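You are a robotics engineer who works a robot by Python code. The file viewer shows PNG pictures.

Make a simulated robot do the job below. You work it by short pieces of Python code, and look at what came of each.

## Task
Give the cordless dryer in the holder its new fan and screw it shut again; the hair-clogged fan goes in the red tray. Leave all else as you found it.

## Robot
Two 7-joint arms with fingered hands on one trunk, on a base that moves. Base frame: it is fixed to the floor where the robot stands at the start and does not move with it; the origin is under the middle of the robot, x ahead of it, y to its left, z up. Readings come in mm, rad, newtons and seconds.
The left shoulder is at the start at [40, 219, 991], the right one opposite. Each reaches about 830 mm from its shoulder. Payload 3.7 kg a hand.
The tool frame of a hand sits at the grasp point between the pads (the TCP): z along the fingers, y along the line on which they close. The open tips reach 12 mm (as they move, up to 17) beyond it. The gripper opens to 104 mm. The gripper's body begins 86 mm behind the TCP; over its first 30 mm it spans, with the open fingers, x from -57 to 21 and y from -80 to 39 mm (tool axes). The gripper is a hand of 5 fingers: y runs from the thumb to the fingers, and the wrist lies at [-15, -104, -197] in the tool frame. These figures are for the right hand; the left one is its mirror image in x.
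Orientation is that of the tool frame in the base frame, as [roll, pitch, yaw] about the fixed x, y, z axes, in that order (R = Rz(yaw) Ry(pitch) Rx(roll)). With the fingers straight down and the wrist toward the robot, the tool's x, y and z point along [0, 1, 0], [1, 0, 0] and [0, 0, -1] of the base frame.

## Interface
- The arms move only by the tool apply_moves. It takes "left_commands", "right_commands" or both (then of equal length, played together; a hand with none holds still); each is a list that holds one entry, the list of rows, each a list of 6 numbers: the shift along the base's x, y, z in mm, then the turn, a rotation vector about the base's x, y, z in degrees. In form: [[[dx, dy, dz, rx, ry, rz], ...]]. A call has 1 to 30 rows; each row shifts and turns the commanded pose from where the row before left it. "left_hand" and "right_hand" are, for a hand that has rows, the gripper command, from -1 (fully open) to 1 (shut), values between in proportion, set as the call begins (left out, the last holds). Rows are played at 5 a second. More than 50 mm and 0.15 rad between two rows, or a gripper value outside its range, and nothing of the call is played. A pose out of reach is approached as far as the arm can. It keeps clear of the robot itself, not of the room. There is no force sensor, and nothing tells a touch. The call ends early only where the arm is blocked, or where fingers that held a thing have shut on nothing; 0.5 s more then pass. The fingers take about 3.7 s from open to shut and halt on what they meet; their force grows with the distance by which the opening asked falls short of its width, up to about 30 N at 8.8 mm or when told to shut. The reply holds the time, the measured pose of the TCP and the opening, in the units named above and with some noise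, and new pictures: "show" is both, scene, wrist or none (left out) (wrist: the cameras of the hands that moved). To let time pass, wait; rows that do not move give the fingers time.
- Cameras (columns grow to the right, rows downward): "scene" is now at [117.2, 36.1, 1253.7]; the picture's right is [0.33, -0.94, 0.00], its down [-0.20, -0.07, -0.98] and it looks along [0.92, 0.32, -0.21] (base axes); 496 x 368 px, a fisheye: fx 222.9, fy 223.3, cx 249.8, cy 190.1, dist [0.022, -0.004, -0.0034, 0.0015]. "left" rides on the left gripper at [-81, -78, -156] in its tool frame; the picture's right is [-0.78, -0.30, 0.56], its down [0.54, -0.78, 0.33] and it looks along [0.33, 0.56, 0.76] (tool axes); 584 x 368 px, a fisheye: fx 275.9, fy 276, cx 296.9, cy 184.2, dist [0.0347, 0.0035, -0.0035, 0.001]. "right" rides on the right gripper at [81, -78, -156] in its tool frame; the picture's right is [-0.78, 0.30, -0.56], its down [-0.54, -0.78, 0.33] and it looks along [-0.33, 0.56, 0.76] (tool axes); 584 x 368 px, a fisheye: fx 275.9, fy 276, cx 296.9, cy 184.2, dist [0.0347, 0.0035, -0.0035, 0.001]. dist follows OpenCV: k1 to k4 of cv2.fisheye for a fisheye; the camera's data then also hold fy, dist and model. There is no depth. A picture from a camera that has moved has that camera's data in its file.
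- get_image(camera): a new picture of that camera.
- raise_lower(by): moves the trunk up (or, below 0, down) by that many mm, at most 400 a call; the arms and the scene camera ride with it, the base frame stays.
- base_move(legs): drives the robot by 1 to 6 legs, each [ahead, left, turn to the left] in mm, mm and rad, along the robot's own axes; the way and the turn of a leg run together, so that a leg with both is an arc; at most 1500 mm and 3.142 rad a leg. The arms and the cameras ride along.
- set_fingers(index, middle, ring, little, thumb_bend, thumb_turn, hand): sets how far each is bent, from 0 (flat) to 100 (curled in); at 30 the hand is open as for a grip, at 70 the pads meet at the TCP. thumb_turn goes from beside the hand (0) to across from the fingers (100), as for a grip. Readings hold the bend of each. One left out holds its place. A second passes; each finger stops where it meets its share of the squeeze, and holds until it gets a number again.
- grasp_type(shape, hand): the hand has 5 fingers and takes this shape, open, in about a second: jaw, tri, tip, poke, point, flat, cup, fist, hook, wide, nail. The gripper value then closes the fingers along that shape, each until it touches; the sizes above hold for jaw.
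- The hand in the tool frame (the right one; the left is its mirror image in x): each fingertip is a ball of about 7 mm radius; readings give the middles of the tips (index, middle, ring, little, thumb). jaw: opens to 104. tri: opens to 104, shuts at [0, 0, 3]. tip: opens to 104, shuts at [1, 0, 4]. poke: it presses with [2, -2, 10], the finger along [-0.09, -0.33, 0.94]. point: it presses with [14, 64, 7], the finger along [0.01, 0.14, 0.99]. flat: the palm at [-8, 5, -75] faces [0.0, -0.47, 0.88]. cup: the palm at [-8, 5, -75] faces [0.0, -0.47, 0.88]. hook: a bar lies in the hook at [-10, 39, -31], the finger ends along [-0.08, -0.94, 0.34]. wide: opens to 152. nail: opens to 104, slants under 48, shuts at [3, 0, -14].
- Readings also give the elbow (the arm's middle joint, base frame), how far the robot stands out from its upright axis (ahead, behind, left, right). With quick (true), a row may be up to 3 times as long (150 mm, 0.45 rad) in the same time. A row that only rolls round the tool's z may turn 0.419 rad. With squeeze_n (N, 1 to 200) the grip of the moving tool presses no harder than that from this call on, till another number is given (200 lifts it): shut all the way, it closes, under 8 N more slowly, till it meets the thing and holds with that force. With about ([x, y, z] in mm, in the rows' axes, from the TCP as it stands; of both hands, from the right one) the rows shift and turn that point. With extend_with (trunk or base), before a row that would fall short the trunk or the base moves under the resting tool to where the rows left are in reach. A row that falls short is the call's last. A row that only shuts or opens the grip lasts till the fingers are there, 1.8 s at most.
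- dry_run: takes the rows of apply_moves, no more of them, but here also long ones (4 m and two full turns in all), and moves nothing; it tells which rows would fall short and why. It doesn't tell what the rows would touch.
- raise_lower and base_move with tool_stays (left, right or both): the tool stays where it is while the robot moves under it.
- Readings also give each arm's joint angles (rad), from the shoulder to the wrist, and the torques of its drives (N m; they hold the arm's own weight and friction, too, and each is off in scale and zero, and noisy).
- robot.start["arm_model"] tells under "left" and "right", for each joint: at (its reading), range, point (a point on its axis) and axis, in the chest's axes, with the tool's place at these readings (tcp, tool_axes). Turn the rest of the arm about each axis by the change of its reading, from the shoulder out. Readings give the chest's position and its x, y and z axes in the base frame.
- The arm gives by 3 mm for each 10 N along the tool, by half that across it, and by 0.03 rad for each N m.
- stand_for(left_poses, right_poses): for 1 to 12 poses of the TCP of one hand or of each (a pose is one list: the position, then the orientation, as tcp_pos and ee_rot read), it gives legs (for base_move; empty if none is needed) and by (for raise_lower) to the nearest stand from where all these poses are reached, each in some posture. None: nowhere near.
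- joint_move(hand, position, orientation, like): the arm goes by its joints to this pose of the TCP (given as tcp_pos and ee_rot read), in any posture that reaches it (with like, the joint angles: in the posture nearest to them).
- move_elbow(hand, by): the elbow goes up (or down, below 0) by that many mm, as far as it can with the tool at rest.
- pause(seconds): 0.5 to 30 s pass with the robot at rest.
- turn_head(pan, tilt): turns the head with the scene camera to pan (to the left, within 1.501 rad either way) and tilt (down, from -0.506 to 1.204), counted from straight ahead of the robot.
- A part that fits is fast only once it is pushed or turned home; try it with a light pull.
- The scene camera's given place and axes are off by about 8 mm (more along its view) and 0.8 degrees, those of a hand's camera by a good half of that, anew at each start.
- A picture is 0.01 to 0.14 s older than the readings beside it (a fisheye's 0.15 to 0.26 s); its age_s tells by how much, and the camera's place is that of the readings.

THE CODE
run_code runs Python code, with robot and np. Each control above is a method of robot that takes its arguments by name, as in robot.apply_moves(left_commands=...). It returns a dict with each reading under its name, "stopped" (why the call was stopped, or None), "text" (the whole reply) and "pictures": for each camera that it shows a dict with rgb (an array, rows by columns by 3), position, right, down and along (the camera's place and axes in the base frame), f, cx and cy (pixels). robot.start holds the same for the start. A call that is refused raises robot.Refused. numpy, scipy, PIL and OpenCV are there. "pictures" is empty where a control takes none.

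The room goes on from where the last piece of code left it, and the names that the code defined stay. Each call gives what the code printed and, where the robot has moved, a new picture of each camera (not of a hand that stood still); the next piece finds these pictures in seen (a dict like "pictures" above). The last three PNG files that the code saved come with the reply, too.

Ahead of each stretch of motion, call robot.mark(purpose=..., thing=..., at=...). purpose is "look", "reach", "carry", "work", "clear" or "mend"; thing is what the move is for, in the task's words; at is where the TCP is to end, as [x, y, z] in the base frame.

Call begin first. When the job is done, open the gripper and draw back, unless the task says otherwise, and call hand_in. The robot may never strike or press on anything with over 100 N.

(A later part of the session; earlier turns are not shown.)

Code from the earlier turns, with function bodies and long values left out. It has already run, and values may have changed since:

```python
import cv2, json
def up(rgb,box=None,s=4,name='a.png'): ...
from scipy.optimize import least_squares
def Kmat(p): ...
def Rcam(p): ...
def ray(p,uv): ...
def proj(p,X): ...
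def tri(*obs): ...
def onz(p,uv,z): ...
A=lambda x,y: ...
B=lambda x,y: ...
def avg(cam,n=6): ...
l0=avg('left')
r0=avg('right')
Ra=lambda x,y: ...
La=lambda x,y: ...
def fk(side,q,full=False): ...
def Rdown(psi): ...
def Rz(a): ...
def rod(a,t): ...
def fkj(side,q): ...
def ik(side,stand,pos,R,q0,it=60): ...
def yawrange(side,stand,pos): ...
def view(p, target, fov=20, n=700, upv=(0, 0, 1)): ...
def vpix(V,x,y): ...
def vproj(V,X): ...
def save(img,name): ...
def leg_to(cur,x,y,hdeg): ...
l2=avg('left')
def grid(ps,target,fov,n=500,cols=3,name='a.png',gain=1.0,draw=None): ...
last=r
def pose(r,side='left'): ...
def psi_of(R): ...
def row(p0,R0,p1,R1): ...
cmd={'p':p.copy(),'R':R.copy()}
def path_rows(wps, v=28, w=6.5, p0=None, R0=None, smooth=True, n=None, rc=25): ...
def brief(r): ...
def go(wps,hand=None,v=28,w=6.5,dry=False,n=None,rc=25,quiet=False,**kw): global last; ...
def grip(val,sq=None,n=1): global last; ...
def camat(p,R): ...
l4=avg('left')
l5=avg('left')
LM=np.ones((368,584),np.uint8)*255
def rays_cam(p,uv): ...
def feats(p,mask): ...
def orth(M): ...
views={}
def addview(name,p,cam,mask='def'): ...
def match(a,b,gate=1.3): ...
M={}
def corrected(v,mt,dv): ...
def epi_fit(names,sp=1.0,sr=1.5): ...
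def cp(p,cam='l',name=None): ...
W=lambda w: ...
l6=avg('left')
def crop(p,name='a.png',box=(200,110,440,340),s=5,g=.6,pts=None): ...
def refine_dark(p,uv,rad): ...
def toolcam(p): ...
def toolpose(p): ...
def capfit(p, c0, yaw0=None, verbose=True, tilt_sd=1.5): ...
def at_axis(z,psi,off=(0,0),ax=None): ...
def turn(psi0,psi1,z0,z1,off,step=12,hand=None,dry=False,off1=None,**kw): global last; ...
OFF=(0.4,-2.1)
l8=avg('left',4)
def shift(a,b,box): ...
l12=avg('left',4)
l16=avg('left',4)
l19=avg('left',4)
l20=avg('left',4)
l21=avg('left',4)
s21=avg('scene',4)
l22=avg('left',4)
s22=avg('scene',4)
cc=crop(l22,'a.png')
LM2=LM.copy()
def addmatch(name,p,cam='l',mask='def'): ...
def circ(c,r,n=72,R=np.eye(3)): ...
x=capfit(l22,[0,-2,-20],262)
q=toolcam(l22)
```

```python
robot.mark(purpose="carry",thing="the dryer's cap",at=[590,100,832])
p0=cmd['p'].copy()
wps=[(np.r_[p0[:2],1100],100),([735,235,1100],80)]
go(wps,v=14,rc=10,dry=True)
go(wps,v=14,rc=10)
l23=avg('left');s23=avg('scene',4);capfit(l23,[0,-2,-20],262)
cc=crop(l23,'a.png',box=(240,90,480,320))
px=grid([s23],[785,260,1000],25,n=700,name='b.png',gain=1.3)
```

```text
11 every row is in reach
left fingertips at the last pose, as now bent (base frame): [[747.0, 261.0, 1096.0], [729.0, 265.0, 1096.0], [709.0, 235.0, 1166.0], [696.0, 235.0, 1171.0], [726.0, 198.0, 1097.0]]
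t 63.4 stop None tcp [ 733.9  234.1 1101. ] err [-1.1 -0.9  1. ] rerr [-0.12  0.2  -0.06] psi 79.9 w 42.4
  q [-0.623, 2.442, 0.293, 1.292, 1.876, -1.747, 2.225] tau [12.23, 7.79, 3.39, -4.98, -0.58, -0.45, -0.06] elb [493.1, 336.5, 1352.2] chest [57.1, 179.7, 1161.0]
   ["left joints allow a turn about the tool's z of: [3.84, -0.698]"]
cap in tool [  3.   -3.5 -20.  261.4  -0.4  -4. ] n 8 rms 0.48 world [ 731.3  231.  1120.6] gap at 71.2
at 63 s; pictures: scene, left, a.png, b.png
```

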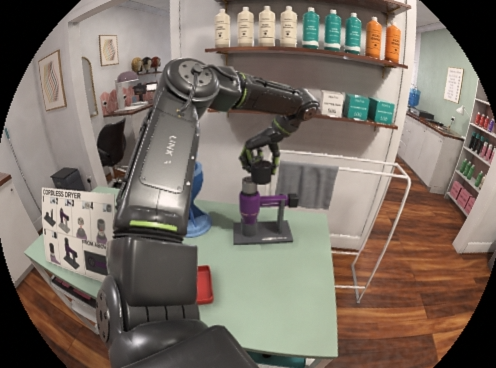

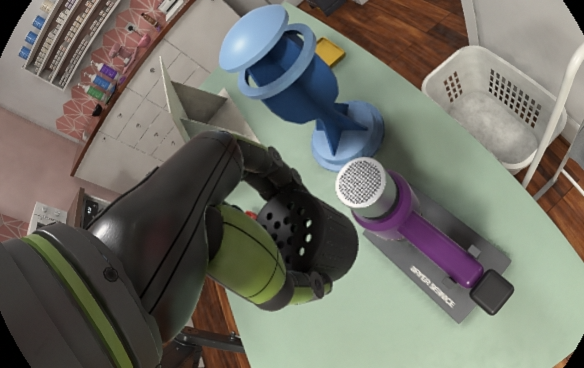

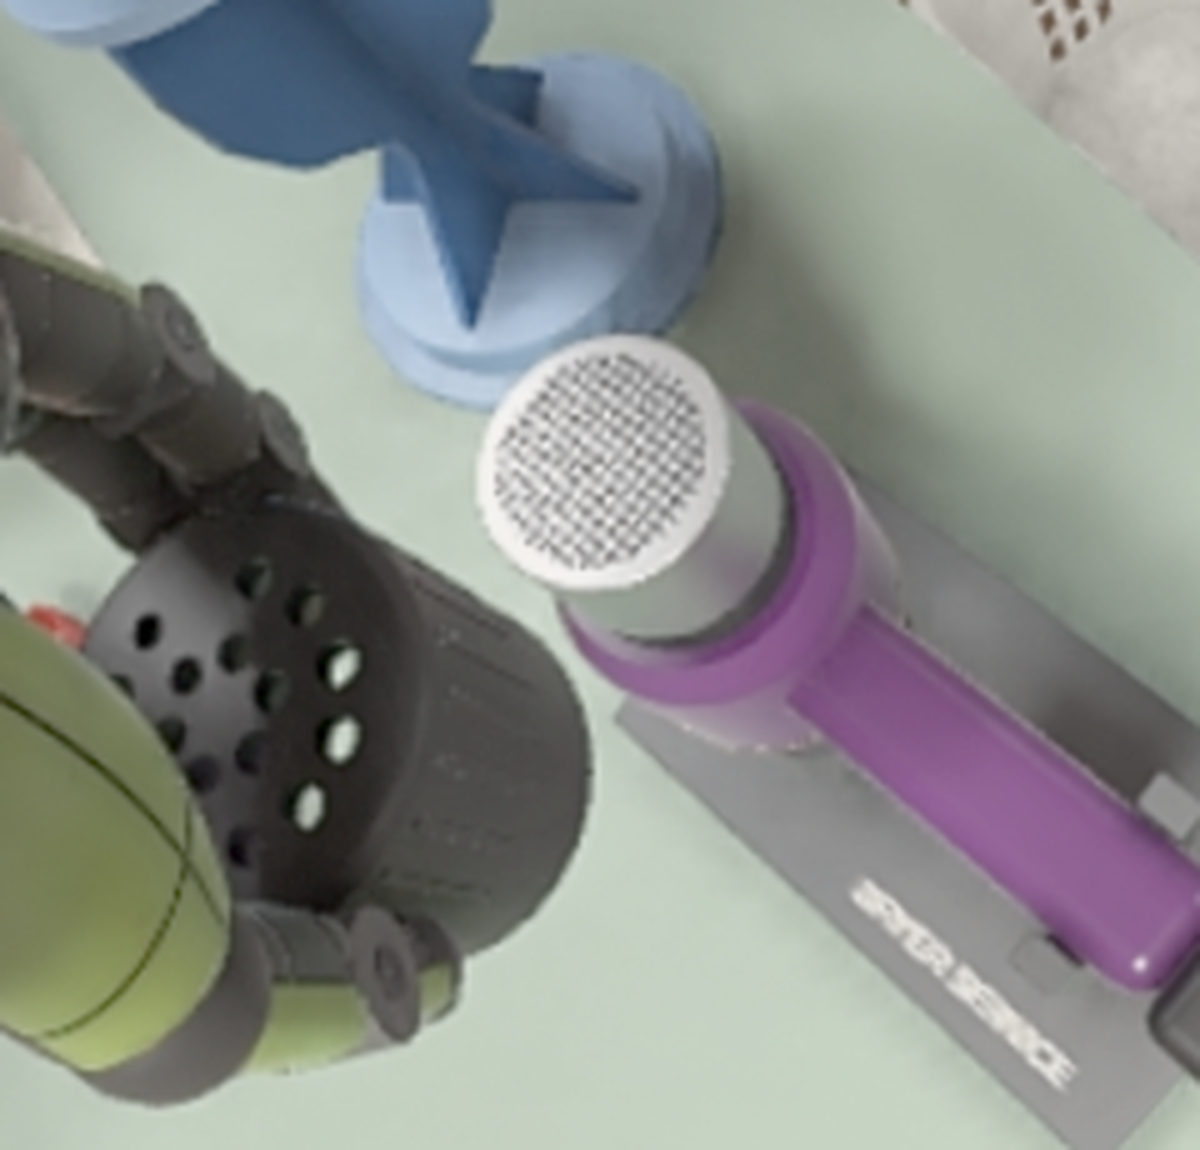

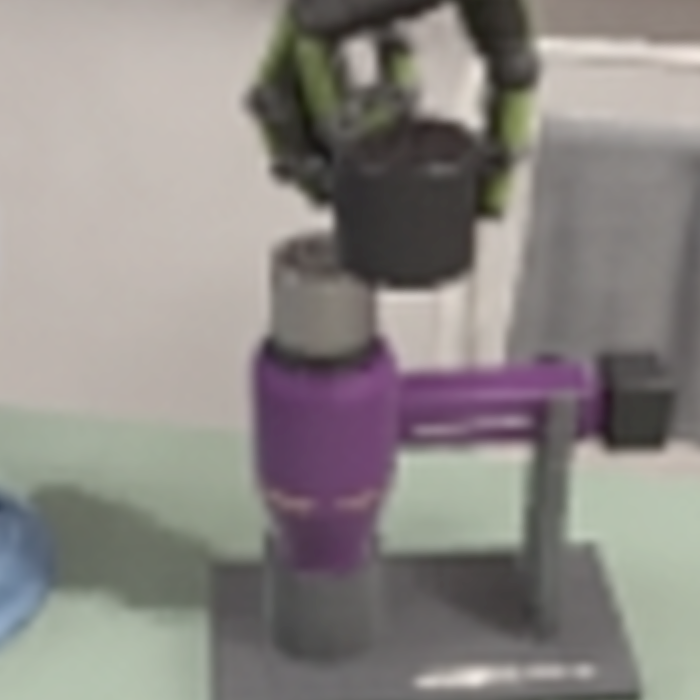

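```python
wps=[([600,95,880],40),([600,95,838],40)]
go(wps,dry=True)
go(wps,v=28,rc=25)
l24=avg('left',4);r24=last;x=capfit(l24,[2,-4,-20],262)
go([([600,95,831.5],40)],n=2)
l25=avg('left',4);r25=last;x=capfit(l25,[2,-4,-20],262)
crop(l24,'a.png');crop(l25,'b.png')
```

```text
14 left hand would fall short: row 14 (row 14: joint 1, 2 at its end (1 is at the shoulder); short by 6.0 mm and 0.0 rad; another posture of the arm reaches the last pose; with extend_with the robot looks for a place from which the rows are in reach)
left fingertips at the last pose, as now bent (base frame): [[625.0, 106.0, 834.0], [614.0, 121.0, 834.0], [579.0, 111.0, 904.0], [570.0, 119.0, 909.0], [570.0, 71.0, 835.0]]
t 66.8 stop None tcp [600.3  96.6 845.3] err [0.3 1.6 7.3] rerr [-0.25  0.21  0.29] psi 40.3 w 42.4
  q [-1.162, 2.557, 0.565, 1.862, 1.379, -1.318, 2.705] tau [13.78, 2.3, 3.36, -1.66, -0.27, -0.65, -0.01] elb [534.3, 245.8, 1253.9] chest [56.9, 179.2, 1161.3]
   ['left hand out of reach, approached as far as the arm can: row 14 (row 14: joint 1, 2 at its end (1 is at the shoulder); short by 5.0 mm and 0.0 rad)', "left joints allow a turn about the tool's z of: [3.491, 0.0]"]
cap in tool [  6.5   0.7 -13.1 263.8   1.6   1.2] n 11 rms 0.74 world [595.8 100.  858.5] gap at 34.0
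t 67.3 stop None tcp [598.7  97.  842.1] err [-1.3  2.  10.6] rerr [-0.25  0.21  0.29] psi 40.3 w 42.4
  q [-1.168, 2.557, 0.564, 1.864, 1.375, -1.314, 2.712] tau [13.98, 2.56, 3.41, -1.42, -0.38, -0.65, 0.07] elb [535.9, 243.9, 1253.0] chest [57.1, 179.7, 1161.3]
   ['left hand out of reach, approached as far as the arm can: row 2 (row 2: joint 1, 2 at its end (1 is at the shoulder); short by 5.0 mm and 0.0 rad)', "left joints allow a turn about the tool's z of: [3.316, 0.0]"]
cap in tool [  6.9   1.1 -11.5 264.1  -1.2  -1.1] n 9 rms 0.59 world [595.6 103.1 854.7] gap at 34.3
at 67 s; pictures: scene, left, a.png, b.png
```

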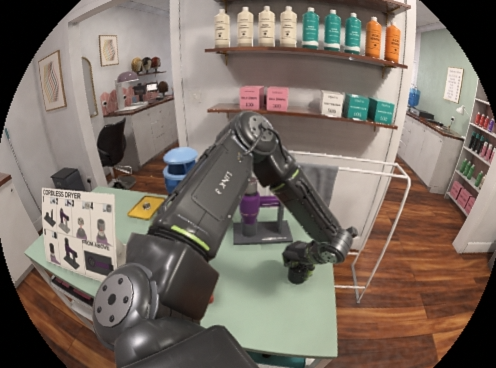

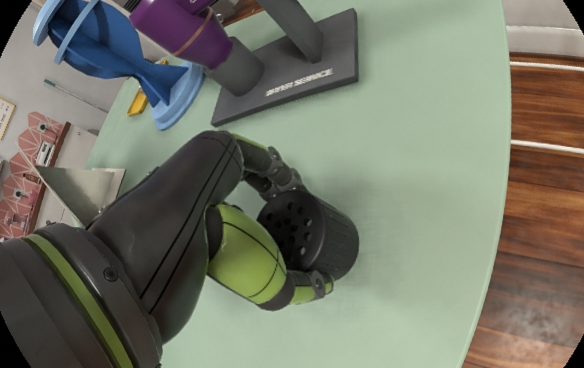

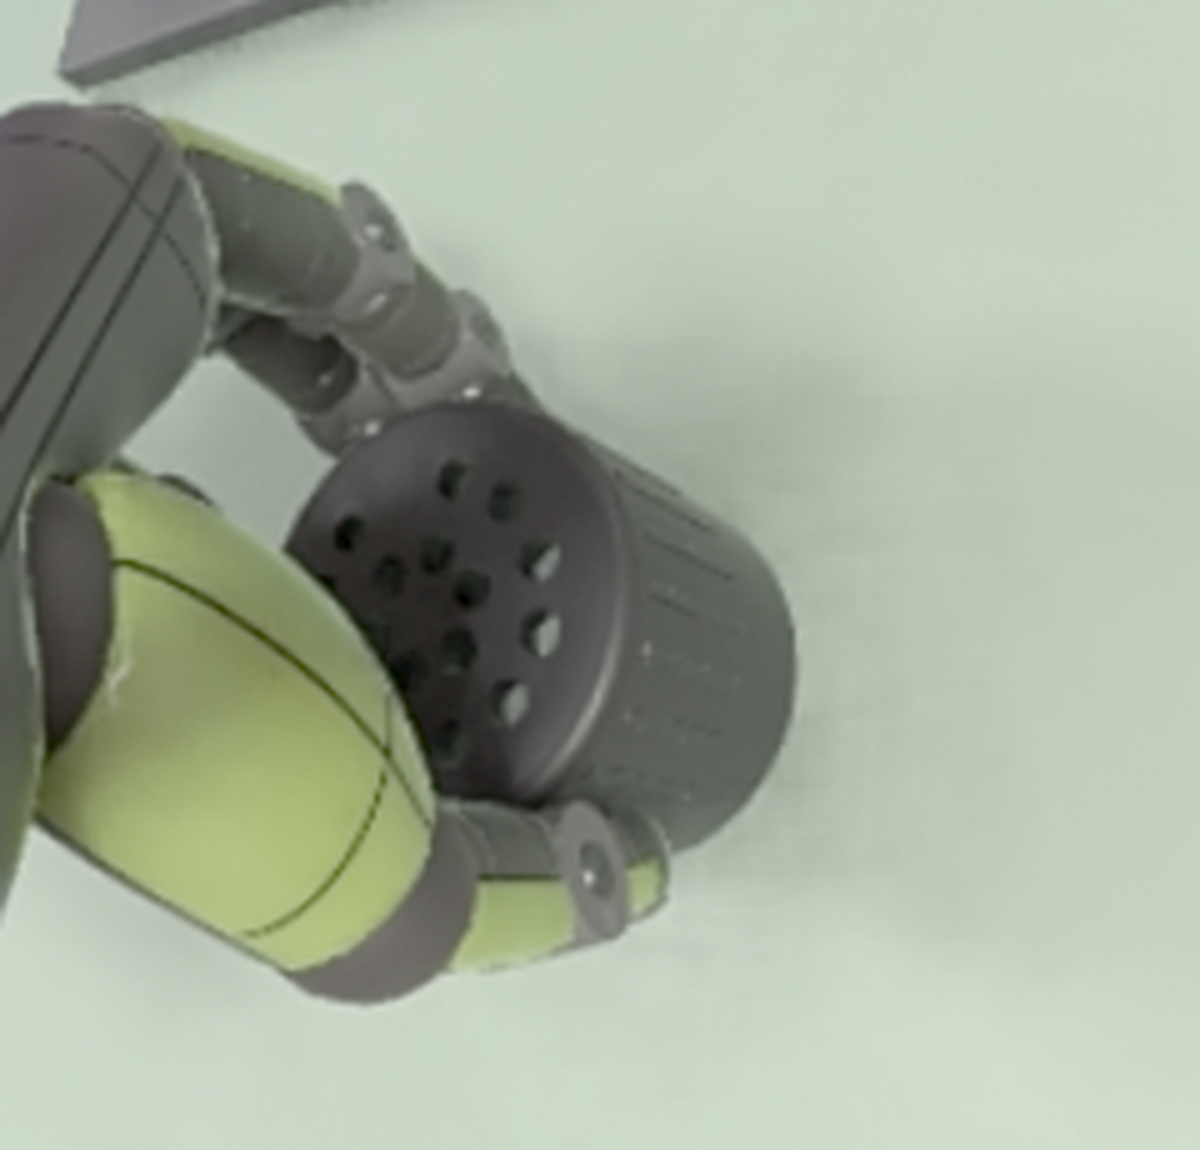

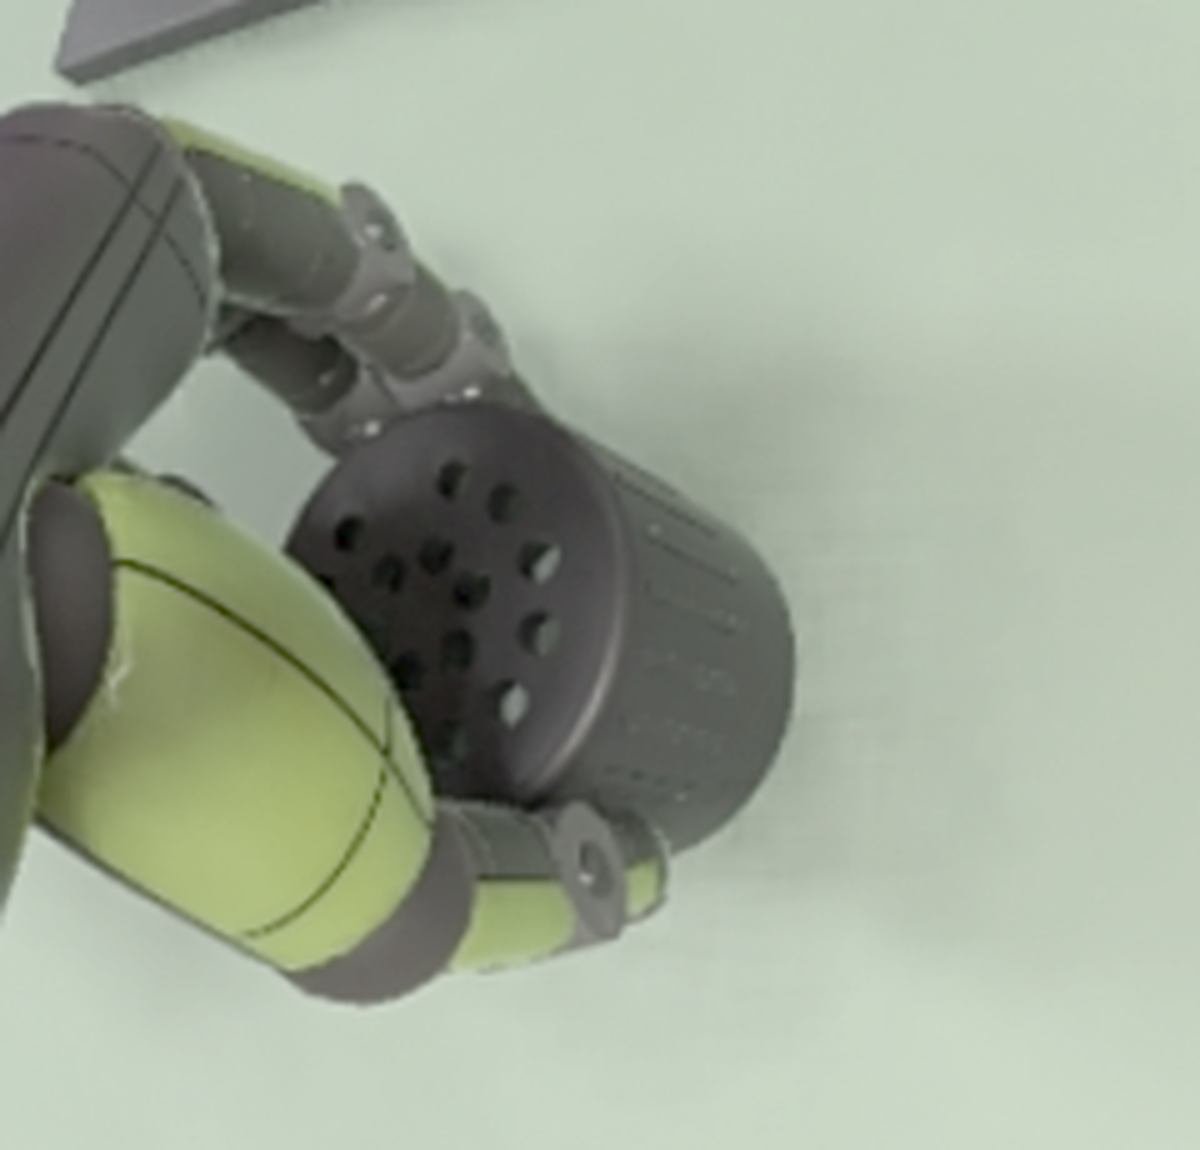

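```python
def sync():
    d=robot.dry_run(left_commands=[[[0]*6]]);print(d['text'])
print(last['left_fingertips']);sync()
pm,Rm=pose(last);print((pm+np.array(last['left_fingertips'])@Rm.T).round())
cmd['p']=np.array([600.,97.5,841.5]);cmd['R']=Rdown(40)
for w_ in [([600,110,831.5],25),([605,120,831.5],20),([600,97,831.5],10),([600,97,831.5],0)]:
    print(w_);go([w_],dry=True)
print(robot.dry_run(left_commands=[[[0]*6]]).keys())
```

```text
[[-8.0, 28.4, 4.0], [9.8, 29.0, 4.9], [25.2, -4.2, -66.1], [37.3, -6.1, -70.7], [0.2, -36.4, 3.0]]
every row is in reach
left fingertips at the last pose, as now bent (base frame): [[626.0, 109.0, 838.0], [615.0, 123.0, 837.0], [580.0, 114.0, 908.0], [571.0, 122.0, 913.0], [571.0, 73.0, 839.0]]
[[626. 109. 838.]
 [614. 123. 837.]
 [579. 114. 908.]
 [570. 122. 913.]
 [571.  74. 839.]]
([600, 110, 831.5], 25)
4 every row is in reach
left fingertips at the last pose, as now bent (base frame): [[628.0, 114.0, 828.0], [621.0, 131.0, 827.0], [585.0, 131.0, 898.0], [578.0, 141.0, 903.0], [565.0, 94.0, 829.0]]
([605, 120, 831.5], 20)
5 every row is in reach
left fingertips at the last pose, as now bent (base frame): [[633.0, 122.0, 827.0], [628.0, 139.0, 827.0], [592.0, 142.0, 898.0], [586.0, 153.0, 903.0], [569.0, 107.0, 829.0]]
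([600, 97, 831.5], 10)
6 every row is in reach
left fingertips at the last pose, as now bent (base frame): [[628.0, 94.0, 828.0], [626.0, 112.0, 828.0], [591.0, 121.0, 898.0], [587.0, 132.0, 903.0], [563.0, 90.0, 829.0]]
([600, 97, 831.5], 0)
8 every row is in reach
left fingertips at the last pose, as now bent (base frame): [[627.0, 88.0, 828.0], [628.0, 106.0, 828.0], [596.0, 122.0, 898.0], [594.0, 134.0, 903.0], [562.0, 97.0, 829.0]]
dict_keys(['stopped', 'text', 'every row is in reach', 'left fingertips at the last pose, as now bent (base frame)', 'pictures'])
at 67 s; pictures: scene
```

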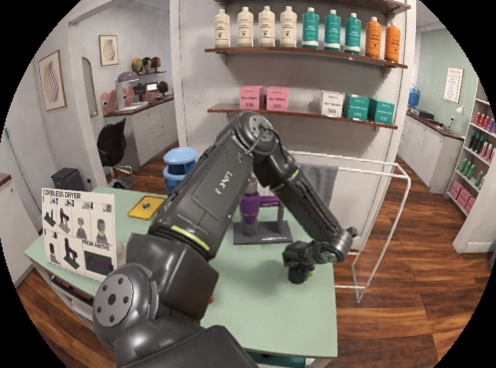

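```python
_go=go
def go(wps,hand=None,v=28,w=6.5,dry=False,n=None,rc=25,quiet=False,**kw):
    if not dry:
        rows,_,_=path_rows(wps,v,w,n=n,rc=rc);t=robot.dry_run(left_commands=[rows])['text']
        if 'every row is in reach' not in t: raise RuntimeError(t)
    r=_go(wps,hand,v,w,dry,n,rc,quiet,**kw)
    if r is not None and (r['stopped'] or 'out of reach' in r['text']): raise RuntimeError(str(r['stopped'])+r['text'][:400])
    return r
go([([600,108,837],22),([600,108,831],22)],v=4,rc=1)
l26=avg('left',4);r26=last;crop(l26,'a.png')
print(shift(l25,l26,(280,190,362,285)))
```

```text
t 68.7 stop None tcp [597.9 108.1 832.9] err [-2.1  0.1  1.9] rerr [-0.39  0.5   0.01] psi 22.0 w 41.7
  q [-1.14, 2.464, 0.501, 2.0, 1.101, -1.225, 2.583] tau [11.84, 2.0, 3.0, -1.4, -0.46, -0.24, 0.0] elb [541.7, 274.6, 1250.5] chest [58.0, 179.6, 1160.4]
   ["left joints allow a turn about the tool's z of: [2.967, -0.175]"]
(array([-0.53,  0.52]), 0.96)
at 69 s; pictures: scene, left, a.png
```

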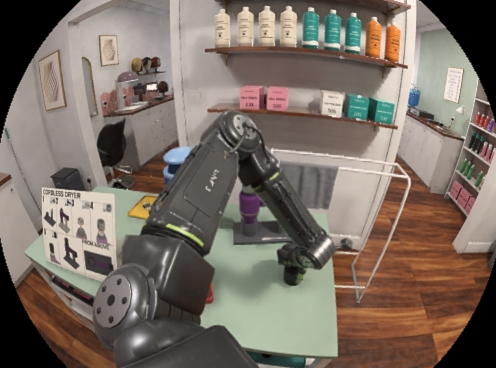

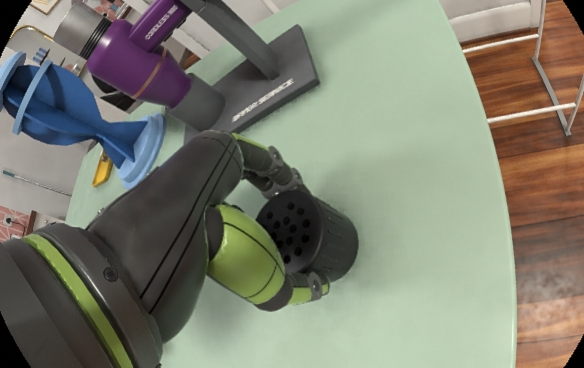

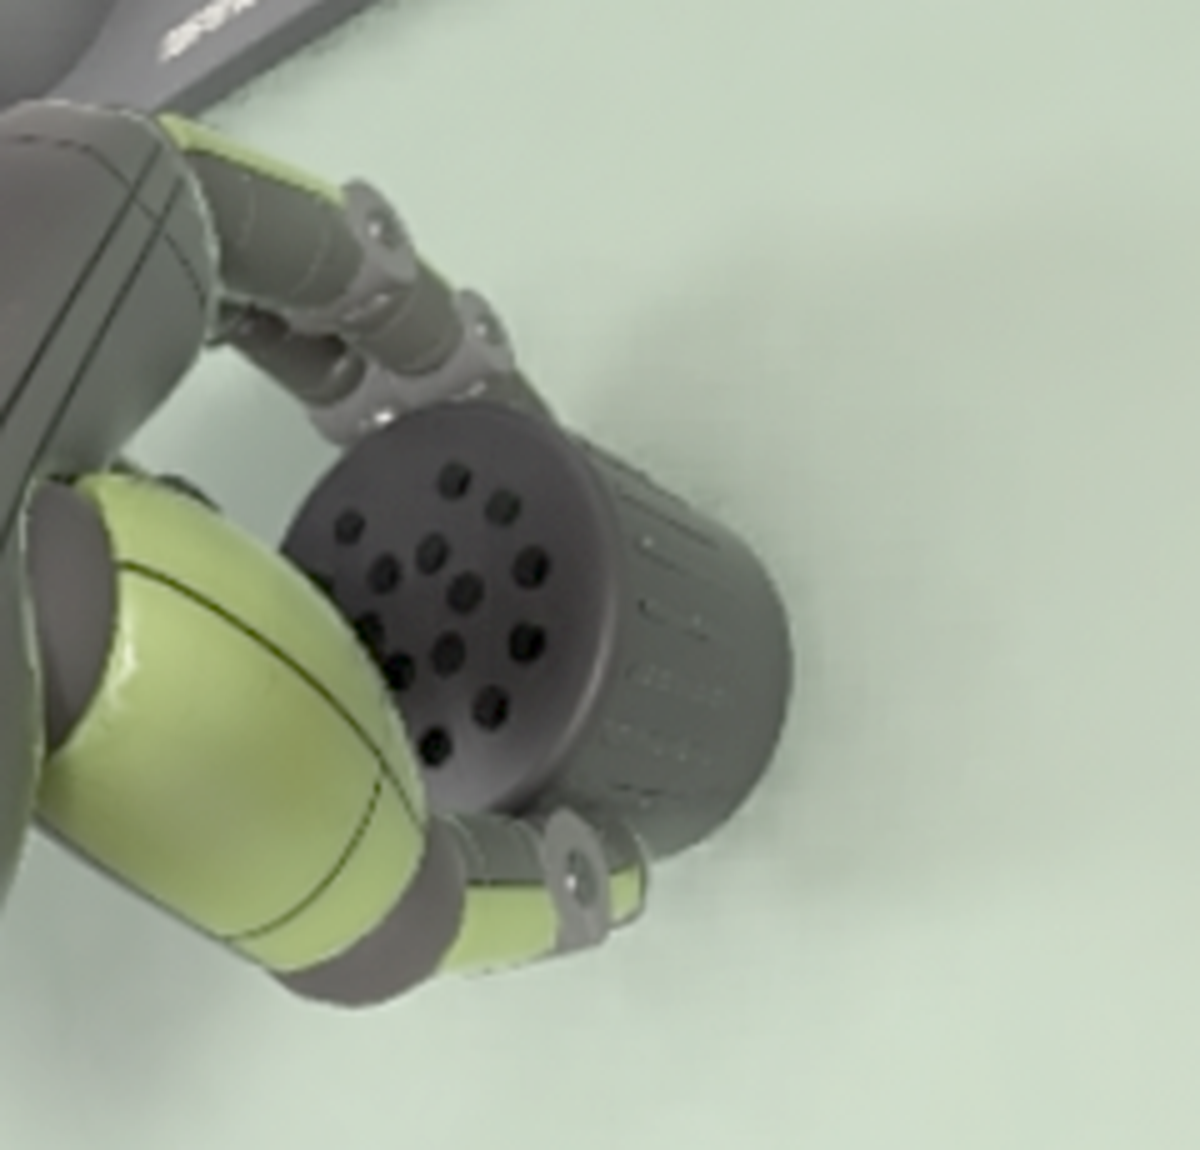

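```python
robot.mark(purpose="clear",thing="the dryer's cap",at=[600,108,900])
grip(W(78))
l27=avg('left');r27=last;xcap=capfit(l27,[2,-4,-20],258);CAPPOSE=(cmd['p'].copy(),22)
px=grid([cp(l27),cp(l23)],[785,274.5,1010],24,n=750,name='a.png',gain=1.3,draw=[circ([785,274.5,1037],22.5),circ([785,274.5,999],22.5),circ([785,274.5,988],29.2)])
```

```text
t 70.8 stop None tcp [597.8 108.4 832.1] err [-2.2  0.4  1.1] rerr [-0.3   0.59  0.13] psi 22.1 w 77.5
  q [-1.143, 2.464, 0.501, 1.997, 1.1, -1.222, 2.585] tau [12.77, 3.0, 3.55, -1.41, -0.37, -0.52, -0.02] elb [541.6, 274.0, 1250.8] chest [58.3, 179.6, 1160.4]
   ["left joints allow a turn about the tool's z of: [2.967, -0.175]"]
   [40.0, 40.0, 95.0, 96.0, 41.0, 99.0] [[-9.0, 46.3, 4.1], [9.1, 46.0, 3.9], [25.6, -7.8, -54.8], [36.0, -7.9, -62.2], [0.1, -47.3, 3.0]]
cap in tool [  3.7  -3.3 -18.4 260.9  -0.2   1.6] n 10 rms 0.33 world [595.  110.3 849.8] gap at 12.9
at 71 s; pictures: scene, left, a.png
```

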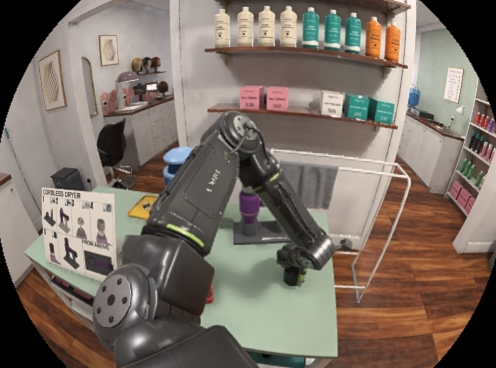

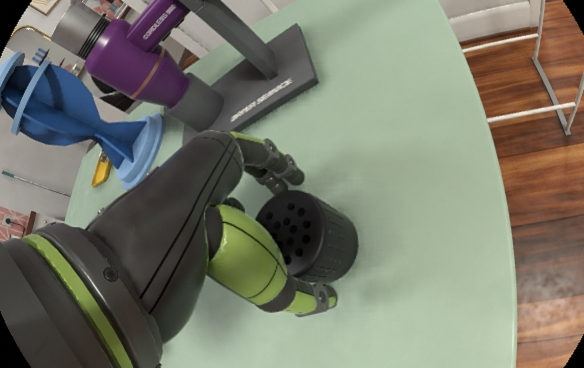

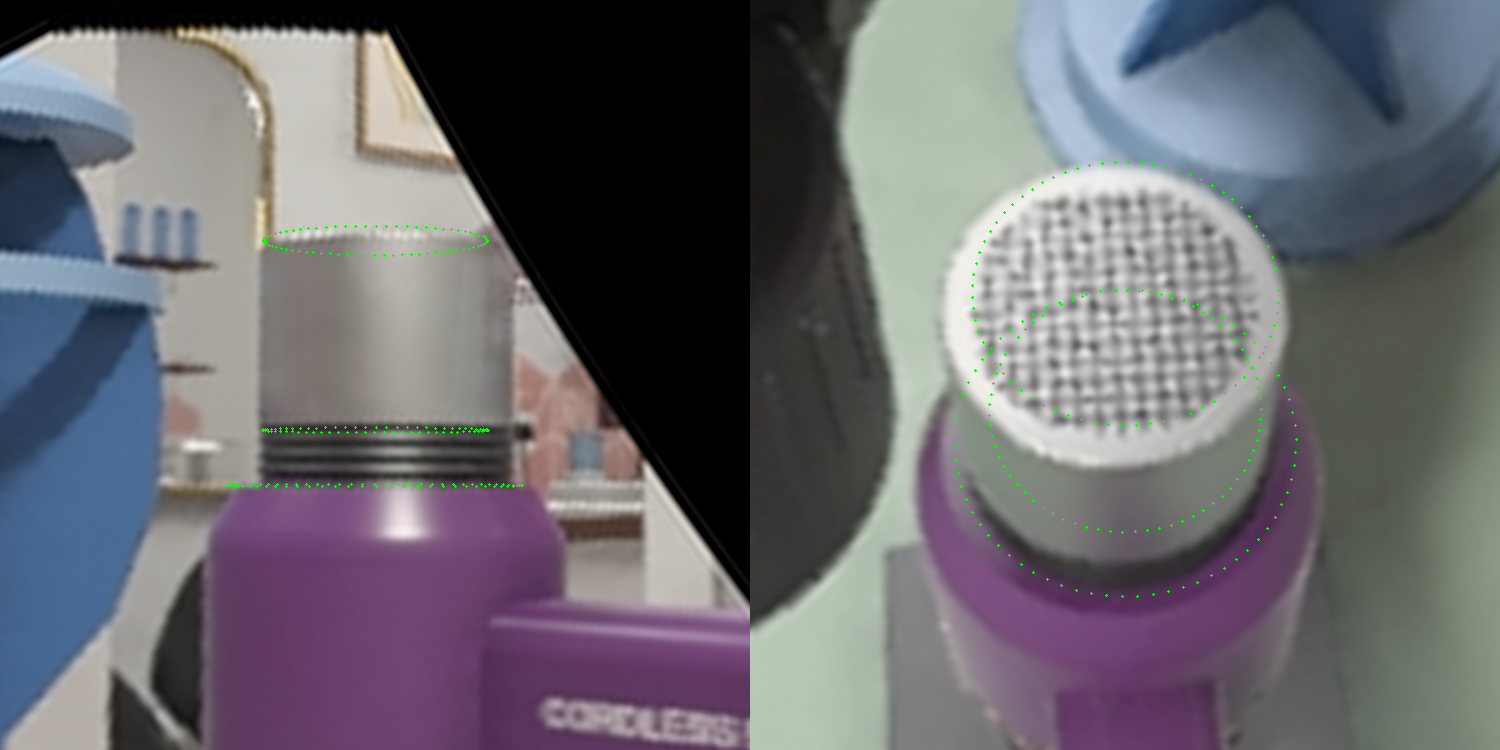

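```python
robot.mark(purpose="reach",thing="the dryer's filter cup",at=[786,275,1019])
go([([600,108,900],22),([675,185,1075],8),([786.5,275.4,1075],0),([786.5,275.4,1060],0)],v=32,rc=22)
l28=avg('left');r28=last
def edgefit(p,q,c0,r,free_r=False,arc=(0,360),sgn=0,rng=4,chan=None,show=None,R=np.eye(3)):
    g=cv2.cvtColor(p['rgb'],cv2.COLOR_RGB2GRAY).astype(np.float32) if chan is None else chan(p['rgb'].astype(np.float32))
    a=np.radians(np.arange(arc[0],arc[1],4.));U=np.c_[np.cos(a),np.sin(a),0*a]@R.T;x=np.r_[c0[:2],r].astype(float);z=c0[2]
    for rg in (rng,2,1.5):
        uv=proj(q,np.r_[x[:2],z]+x[2]*U);tg=proj(q,np.r_[x[:2],z]+x[2]*(np.c_[np.cos(a+.01),np.sin(a+.01),0*a]@R.T))-uv
        n=np.c_[tg[:,1],-tg[:,0]];n/=np.linalg.norm(n,axis=1,keepdims=True);n*=np.sign(((uv-proj(q,np.r_[x[:2],z]))*n).sum(1))[:,None]
        t=np.arange(-rg-.5,rg+.51,.1);S_=(uv[:,None]+t[None,:,None]*n[:,None]).astype(np.float32)
        v=cv2.remap(g,S_[...,0],S_[...,1],cv2.INTER_CUBIC);d=v[:,10:]-v[:,:-10];d=np.abs(d) if sgn==0 else d*sgn
        k=d.argmax(1);e=uv+t[5:-5][k][:,None]*n;wt=np.clip(d.max(1)/np.median(d.max(1)),0,1)
        f=lambda y:((proj(q,np.r_[y[:2],z]+(y[2] if free_r else r)*U)-e)*n).sum(1)*wt
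        s=least_squares(f,x,loss='cauchy',f_scale=.3);x=s.x
    return np.r_[x[:2],z].round(2),round(float(x[2]),2),round(float(np.median(np.abs(s.fun))),2)
q=toolcam(l28);f=edgefit(l28,q,[0,-1,1060-1035.5],25.3,True,sgn=-1,rng=5);print(f)
crop(l28,'a.png',pts=[proj(q,circ(f[0],f[1]))],g=.9)
```

```text
t 74.5 stop None tcp [ 786.9  275.  1060.7] err [ 0.4 -0.4  0.7] rerr [ 0.    0.61 -0.27] psi -0.3 w 77.5
  q [-0.159, 1.824, 0.225, 1.602, 1.319, -1.22, 0.944] tau [7.31, 13.14, 6.2, -2.08, -0.48, 0.44, 0.07] elb [477.4, 501.1, 1241.7] chest [57.1, 180.7, 1160.2]
   ["left joints allow a turn about the tool's z of: [1.92, -1.92]"]
(array([-1.13, -0.41, 24.5 ]), 25.46, 0.11)
at 74 s; pictures: scene, left, a.png
```

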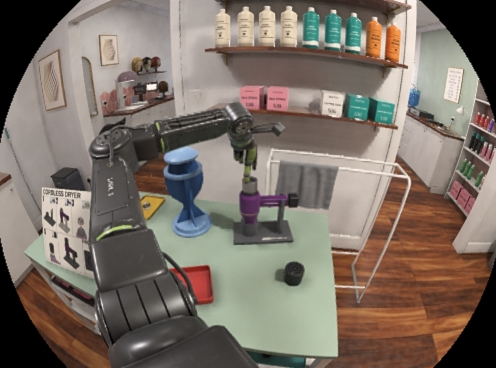

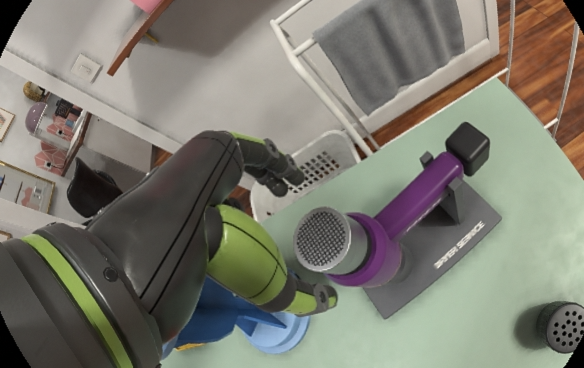

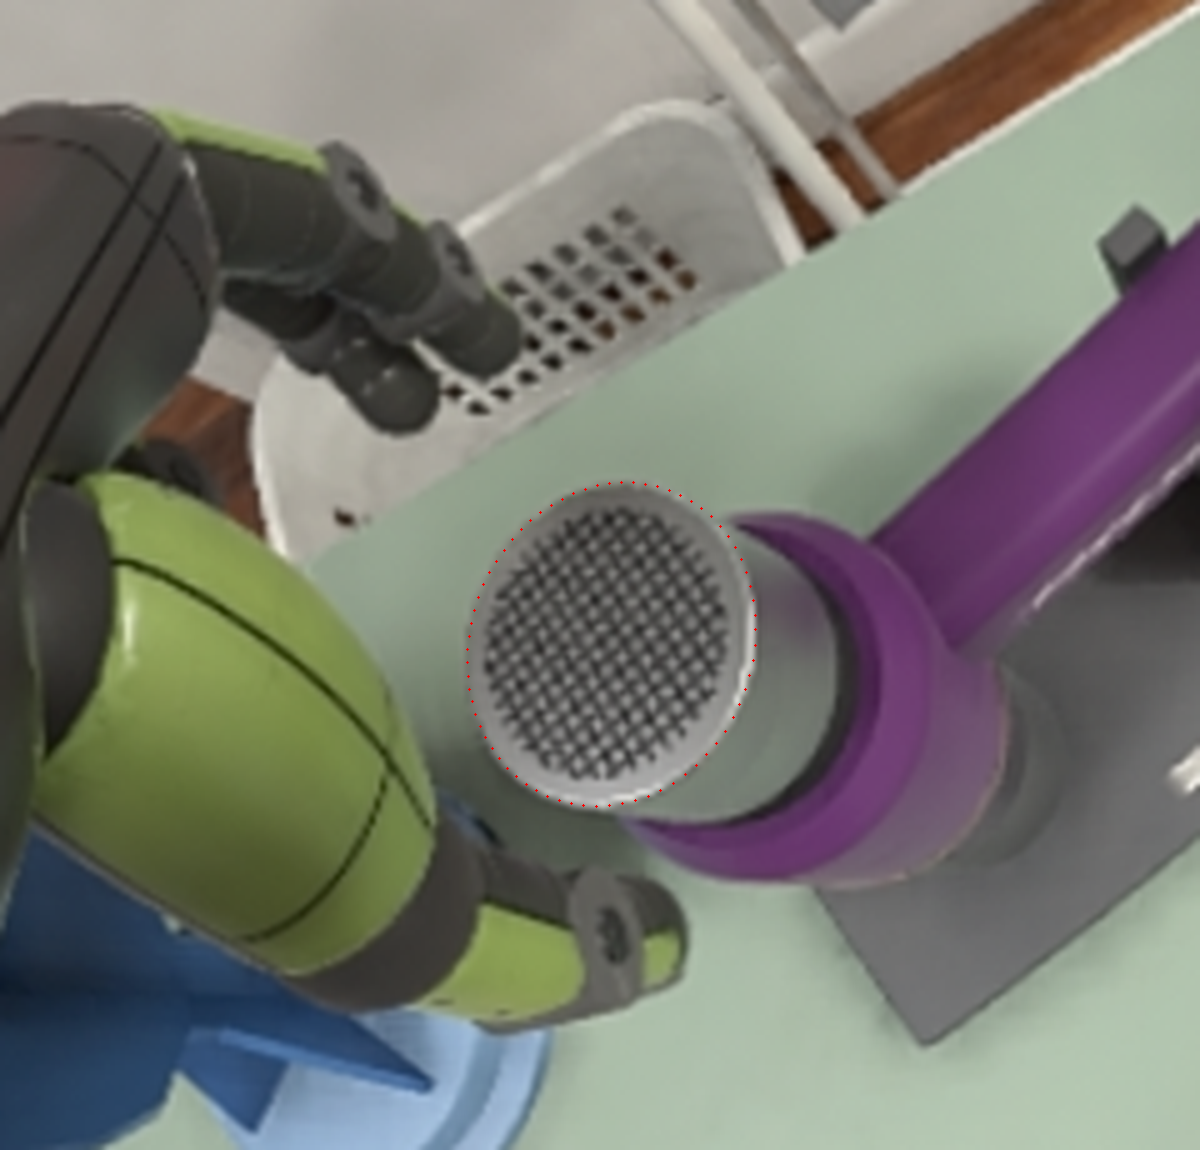

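```python
go([([787.0,274.4,1019],0)],hand=W(66),v=16)
l29=avg('left',4);r29=last
grip(1,sq=15)
l30=avg('left',4);r30=last;s30=avg('scene',4)
FILTER_SEAT=(cmd['p'].copy(),0)
robot.mark(purpose="carry",thing="the dryer's filter cup",at=[610,215,819])
go([([787.0,274.4,1026],0)],n=3)
l31=avg('left',4);r31=last;s31=avg('scene',4)
print('scene body',shift(s30,s31,(236,200,264,222)),'battery',shift(s30,s31,(285,190,303,210)),'plate',shift(s30,s31,(230,232,296,248)))
crop(l30,'a.png',g=.8);crop(l31,'b.png',g=.8)
```

```text
t 75.7 stop None tcp [ 784.7  274.3 1018.6] err [-2.3 -0.1 -0.4] rerr [-0.11  0.61 -0.16] psi -0.2 w 65.2
  q [-0.195, 1.773, 0.187, 1.639, 1.243, -1.162, 1.004] tau [8.23, 12.93, 6.29, -1.3, -0.67, 0.31, 0.07] elb [480.0, 504.3, 1221.4] chest [57.1, 180.5, 1160.2]
   ["left joints allow a turn about the tool's z of: [1.92, -1.92]"]
t 77.4 stop None tcp [ 784.8  274.6 1018.8] err [-2.2  0.2 -0.2] rerr [ 0.    0.61 -0.16] psi -0.2 w 41.9
  q [-0.195, 1.773, 0.187, 1.639, 1.243, -1.162, 1.004] tau [8.16, 12.8, 6.52, -1.35, -0.52, 0.43, 0.04] elb [480.0, 504.3, 1221.4] chest [57.1, 180.7, 1160.2]
   ["left joints allow a turn about the tool's z of: [1.92, -1.92]"]
   [53.0, 54.0, 98.0, 99.0, 53.0, 100.0] [[-8.8, 28.0, 3.7], [9.0, 28.2, 4.0], [25.1, -6.8, -60.3], [36.2, -6.6, -65.2], [0.1, -30.2, 3.4]]
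t 78.3 stop None tcp [ 784.8  274.  1025.9] err [-2.2 -0.4 -0.1] rerr [ 0.    0.55 -0.27] psi -0.3 w 41.6
  q [-0.194, 1.785, 0.195, 1.634, 1.257, -1.168, 0.997] tau [8.29, 12.68, 6.26, -1.5, -0.62, 0.31, 0.04] elb [478.4, 501.6, 1226.9] chest [57.1, 180.5, 1160.2]
   ["left joints allow a turn about the tool's z of: [1.92, -1.92]"]
scene body (array([-0.  , -0.12]), 0.999) battery (array([0.02, 0.03]), 0.999) plate (array([-0.05,  0.01]), 1.0)
at 78 s; pictures: scene, left, a.png, b.png
```

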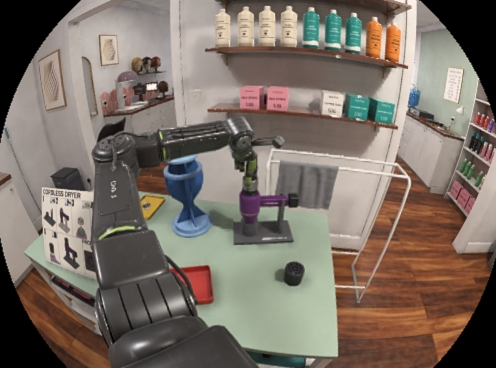

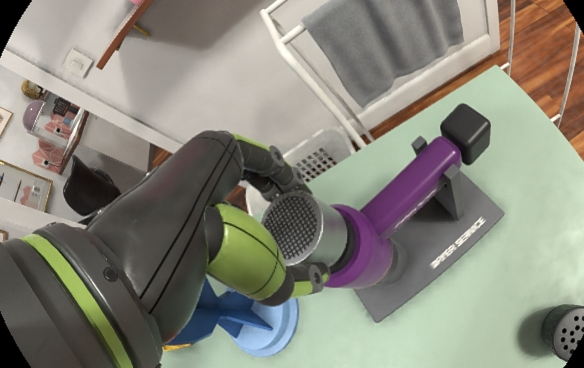

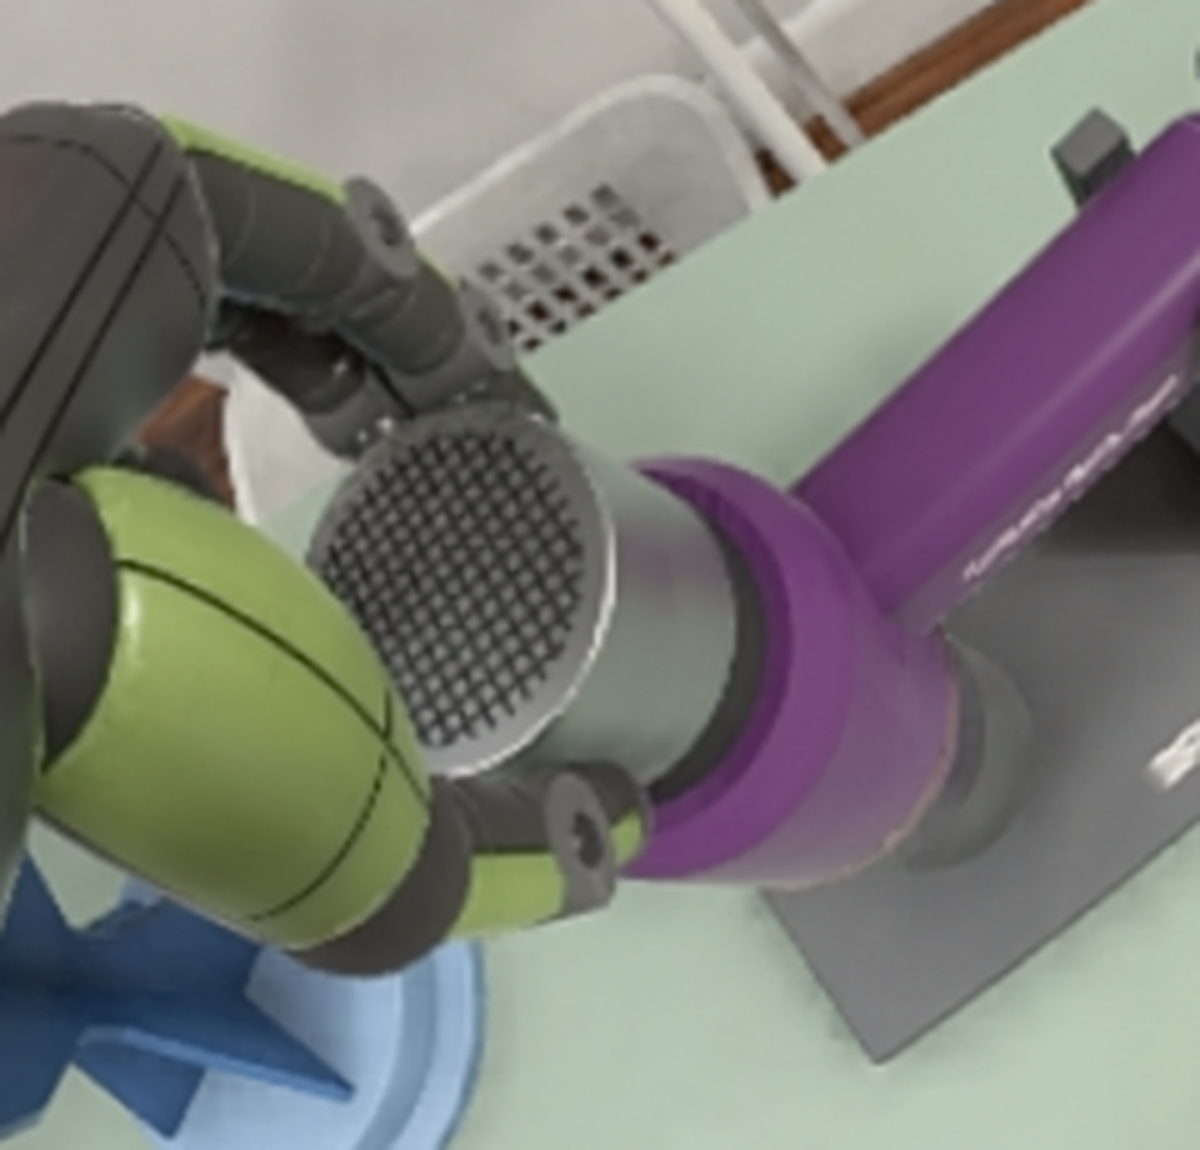

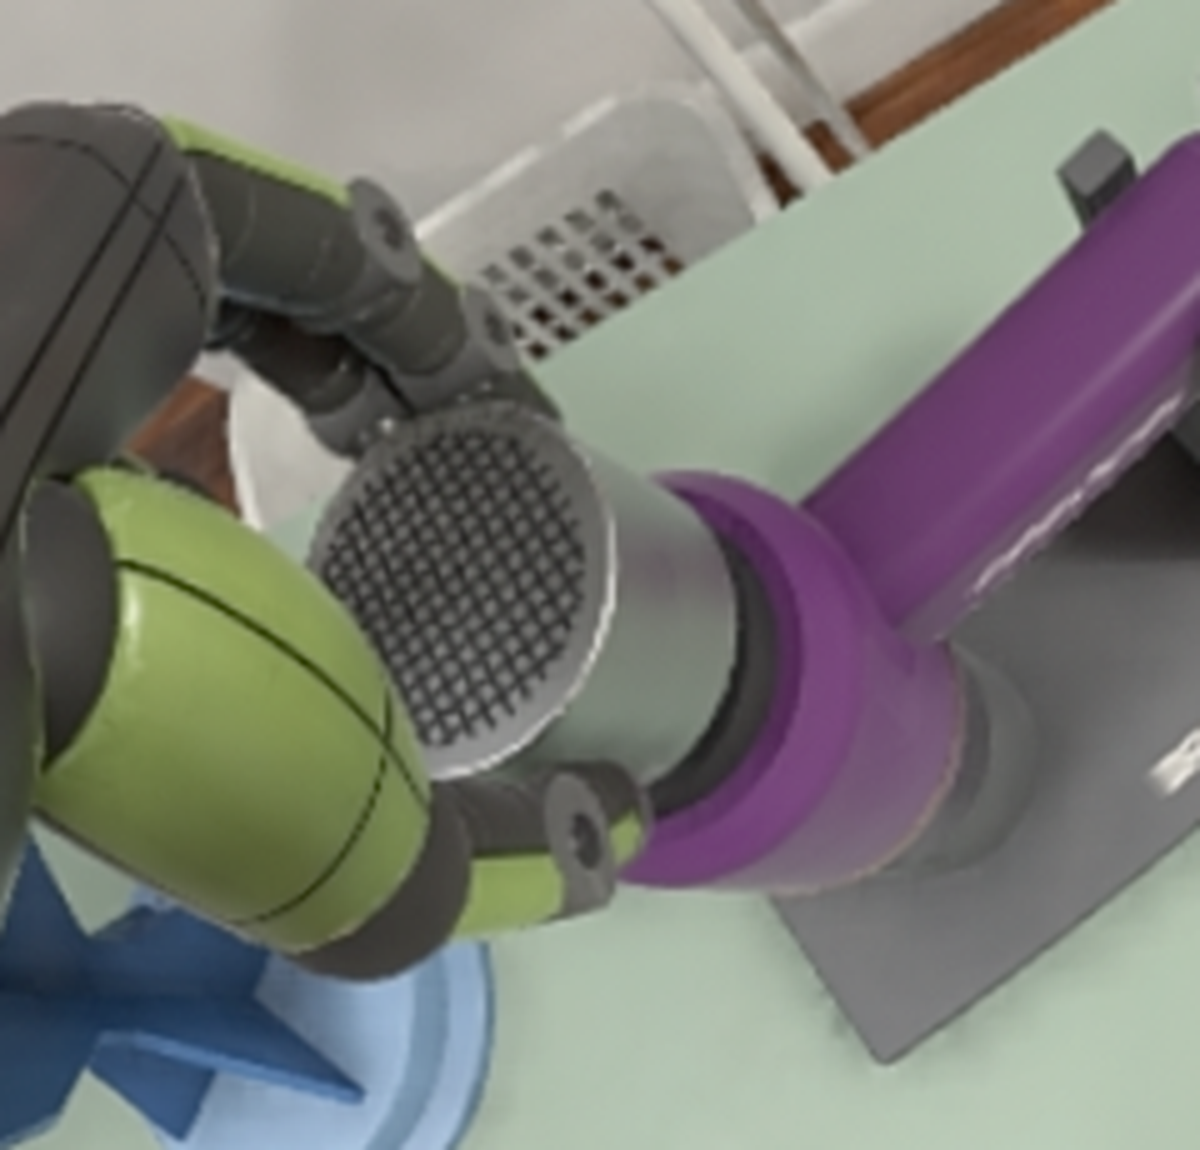

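```python
go([([787.0,274.4,1076],0),([728,268,1076],0)],v=14,rc=10)
l32=avg('left');r32=last;s32=avg('scene',4)
cc=crop(l32,'a.png',box=(240,90,480,320),g=.7)
px=grid([cp(l32)],[785,274.5,1010],22,n=1000,name='b.png',gain=1.3)
```

```text
t 80.6 stop None tcp [ 728.2  268.1 1076.8] err [0.2 0.1 0.8] rerr [-0.17  0.44 -0.28] psi -0.3 w 41.0
  q [0.138, 1.641, 0.18, 1.843, 1.175, -1.524, 1.009] tau [6.24, 13.2, 6.34, -1.14, -0.54, 0.43, -0.04] elb [473.0, 519.1, 1190.2] chest [56.9, 180.7, 1160.5]
   ["left joints allow a turn about the tool's z of: [1.92, -2.443]"]
at 81 s; pictures: scene, left, a.png, b.png
```

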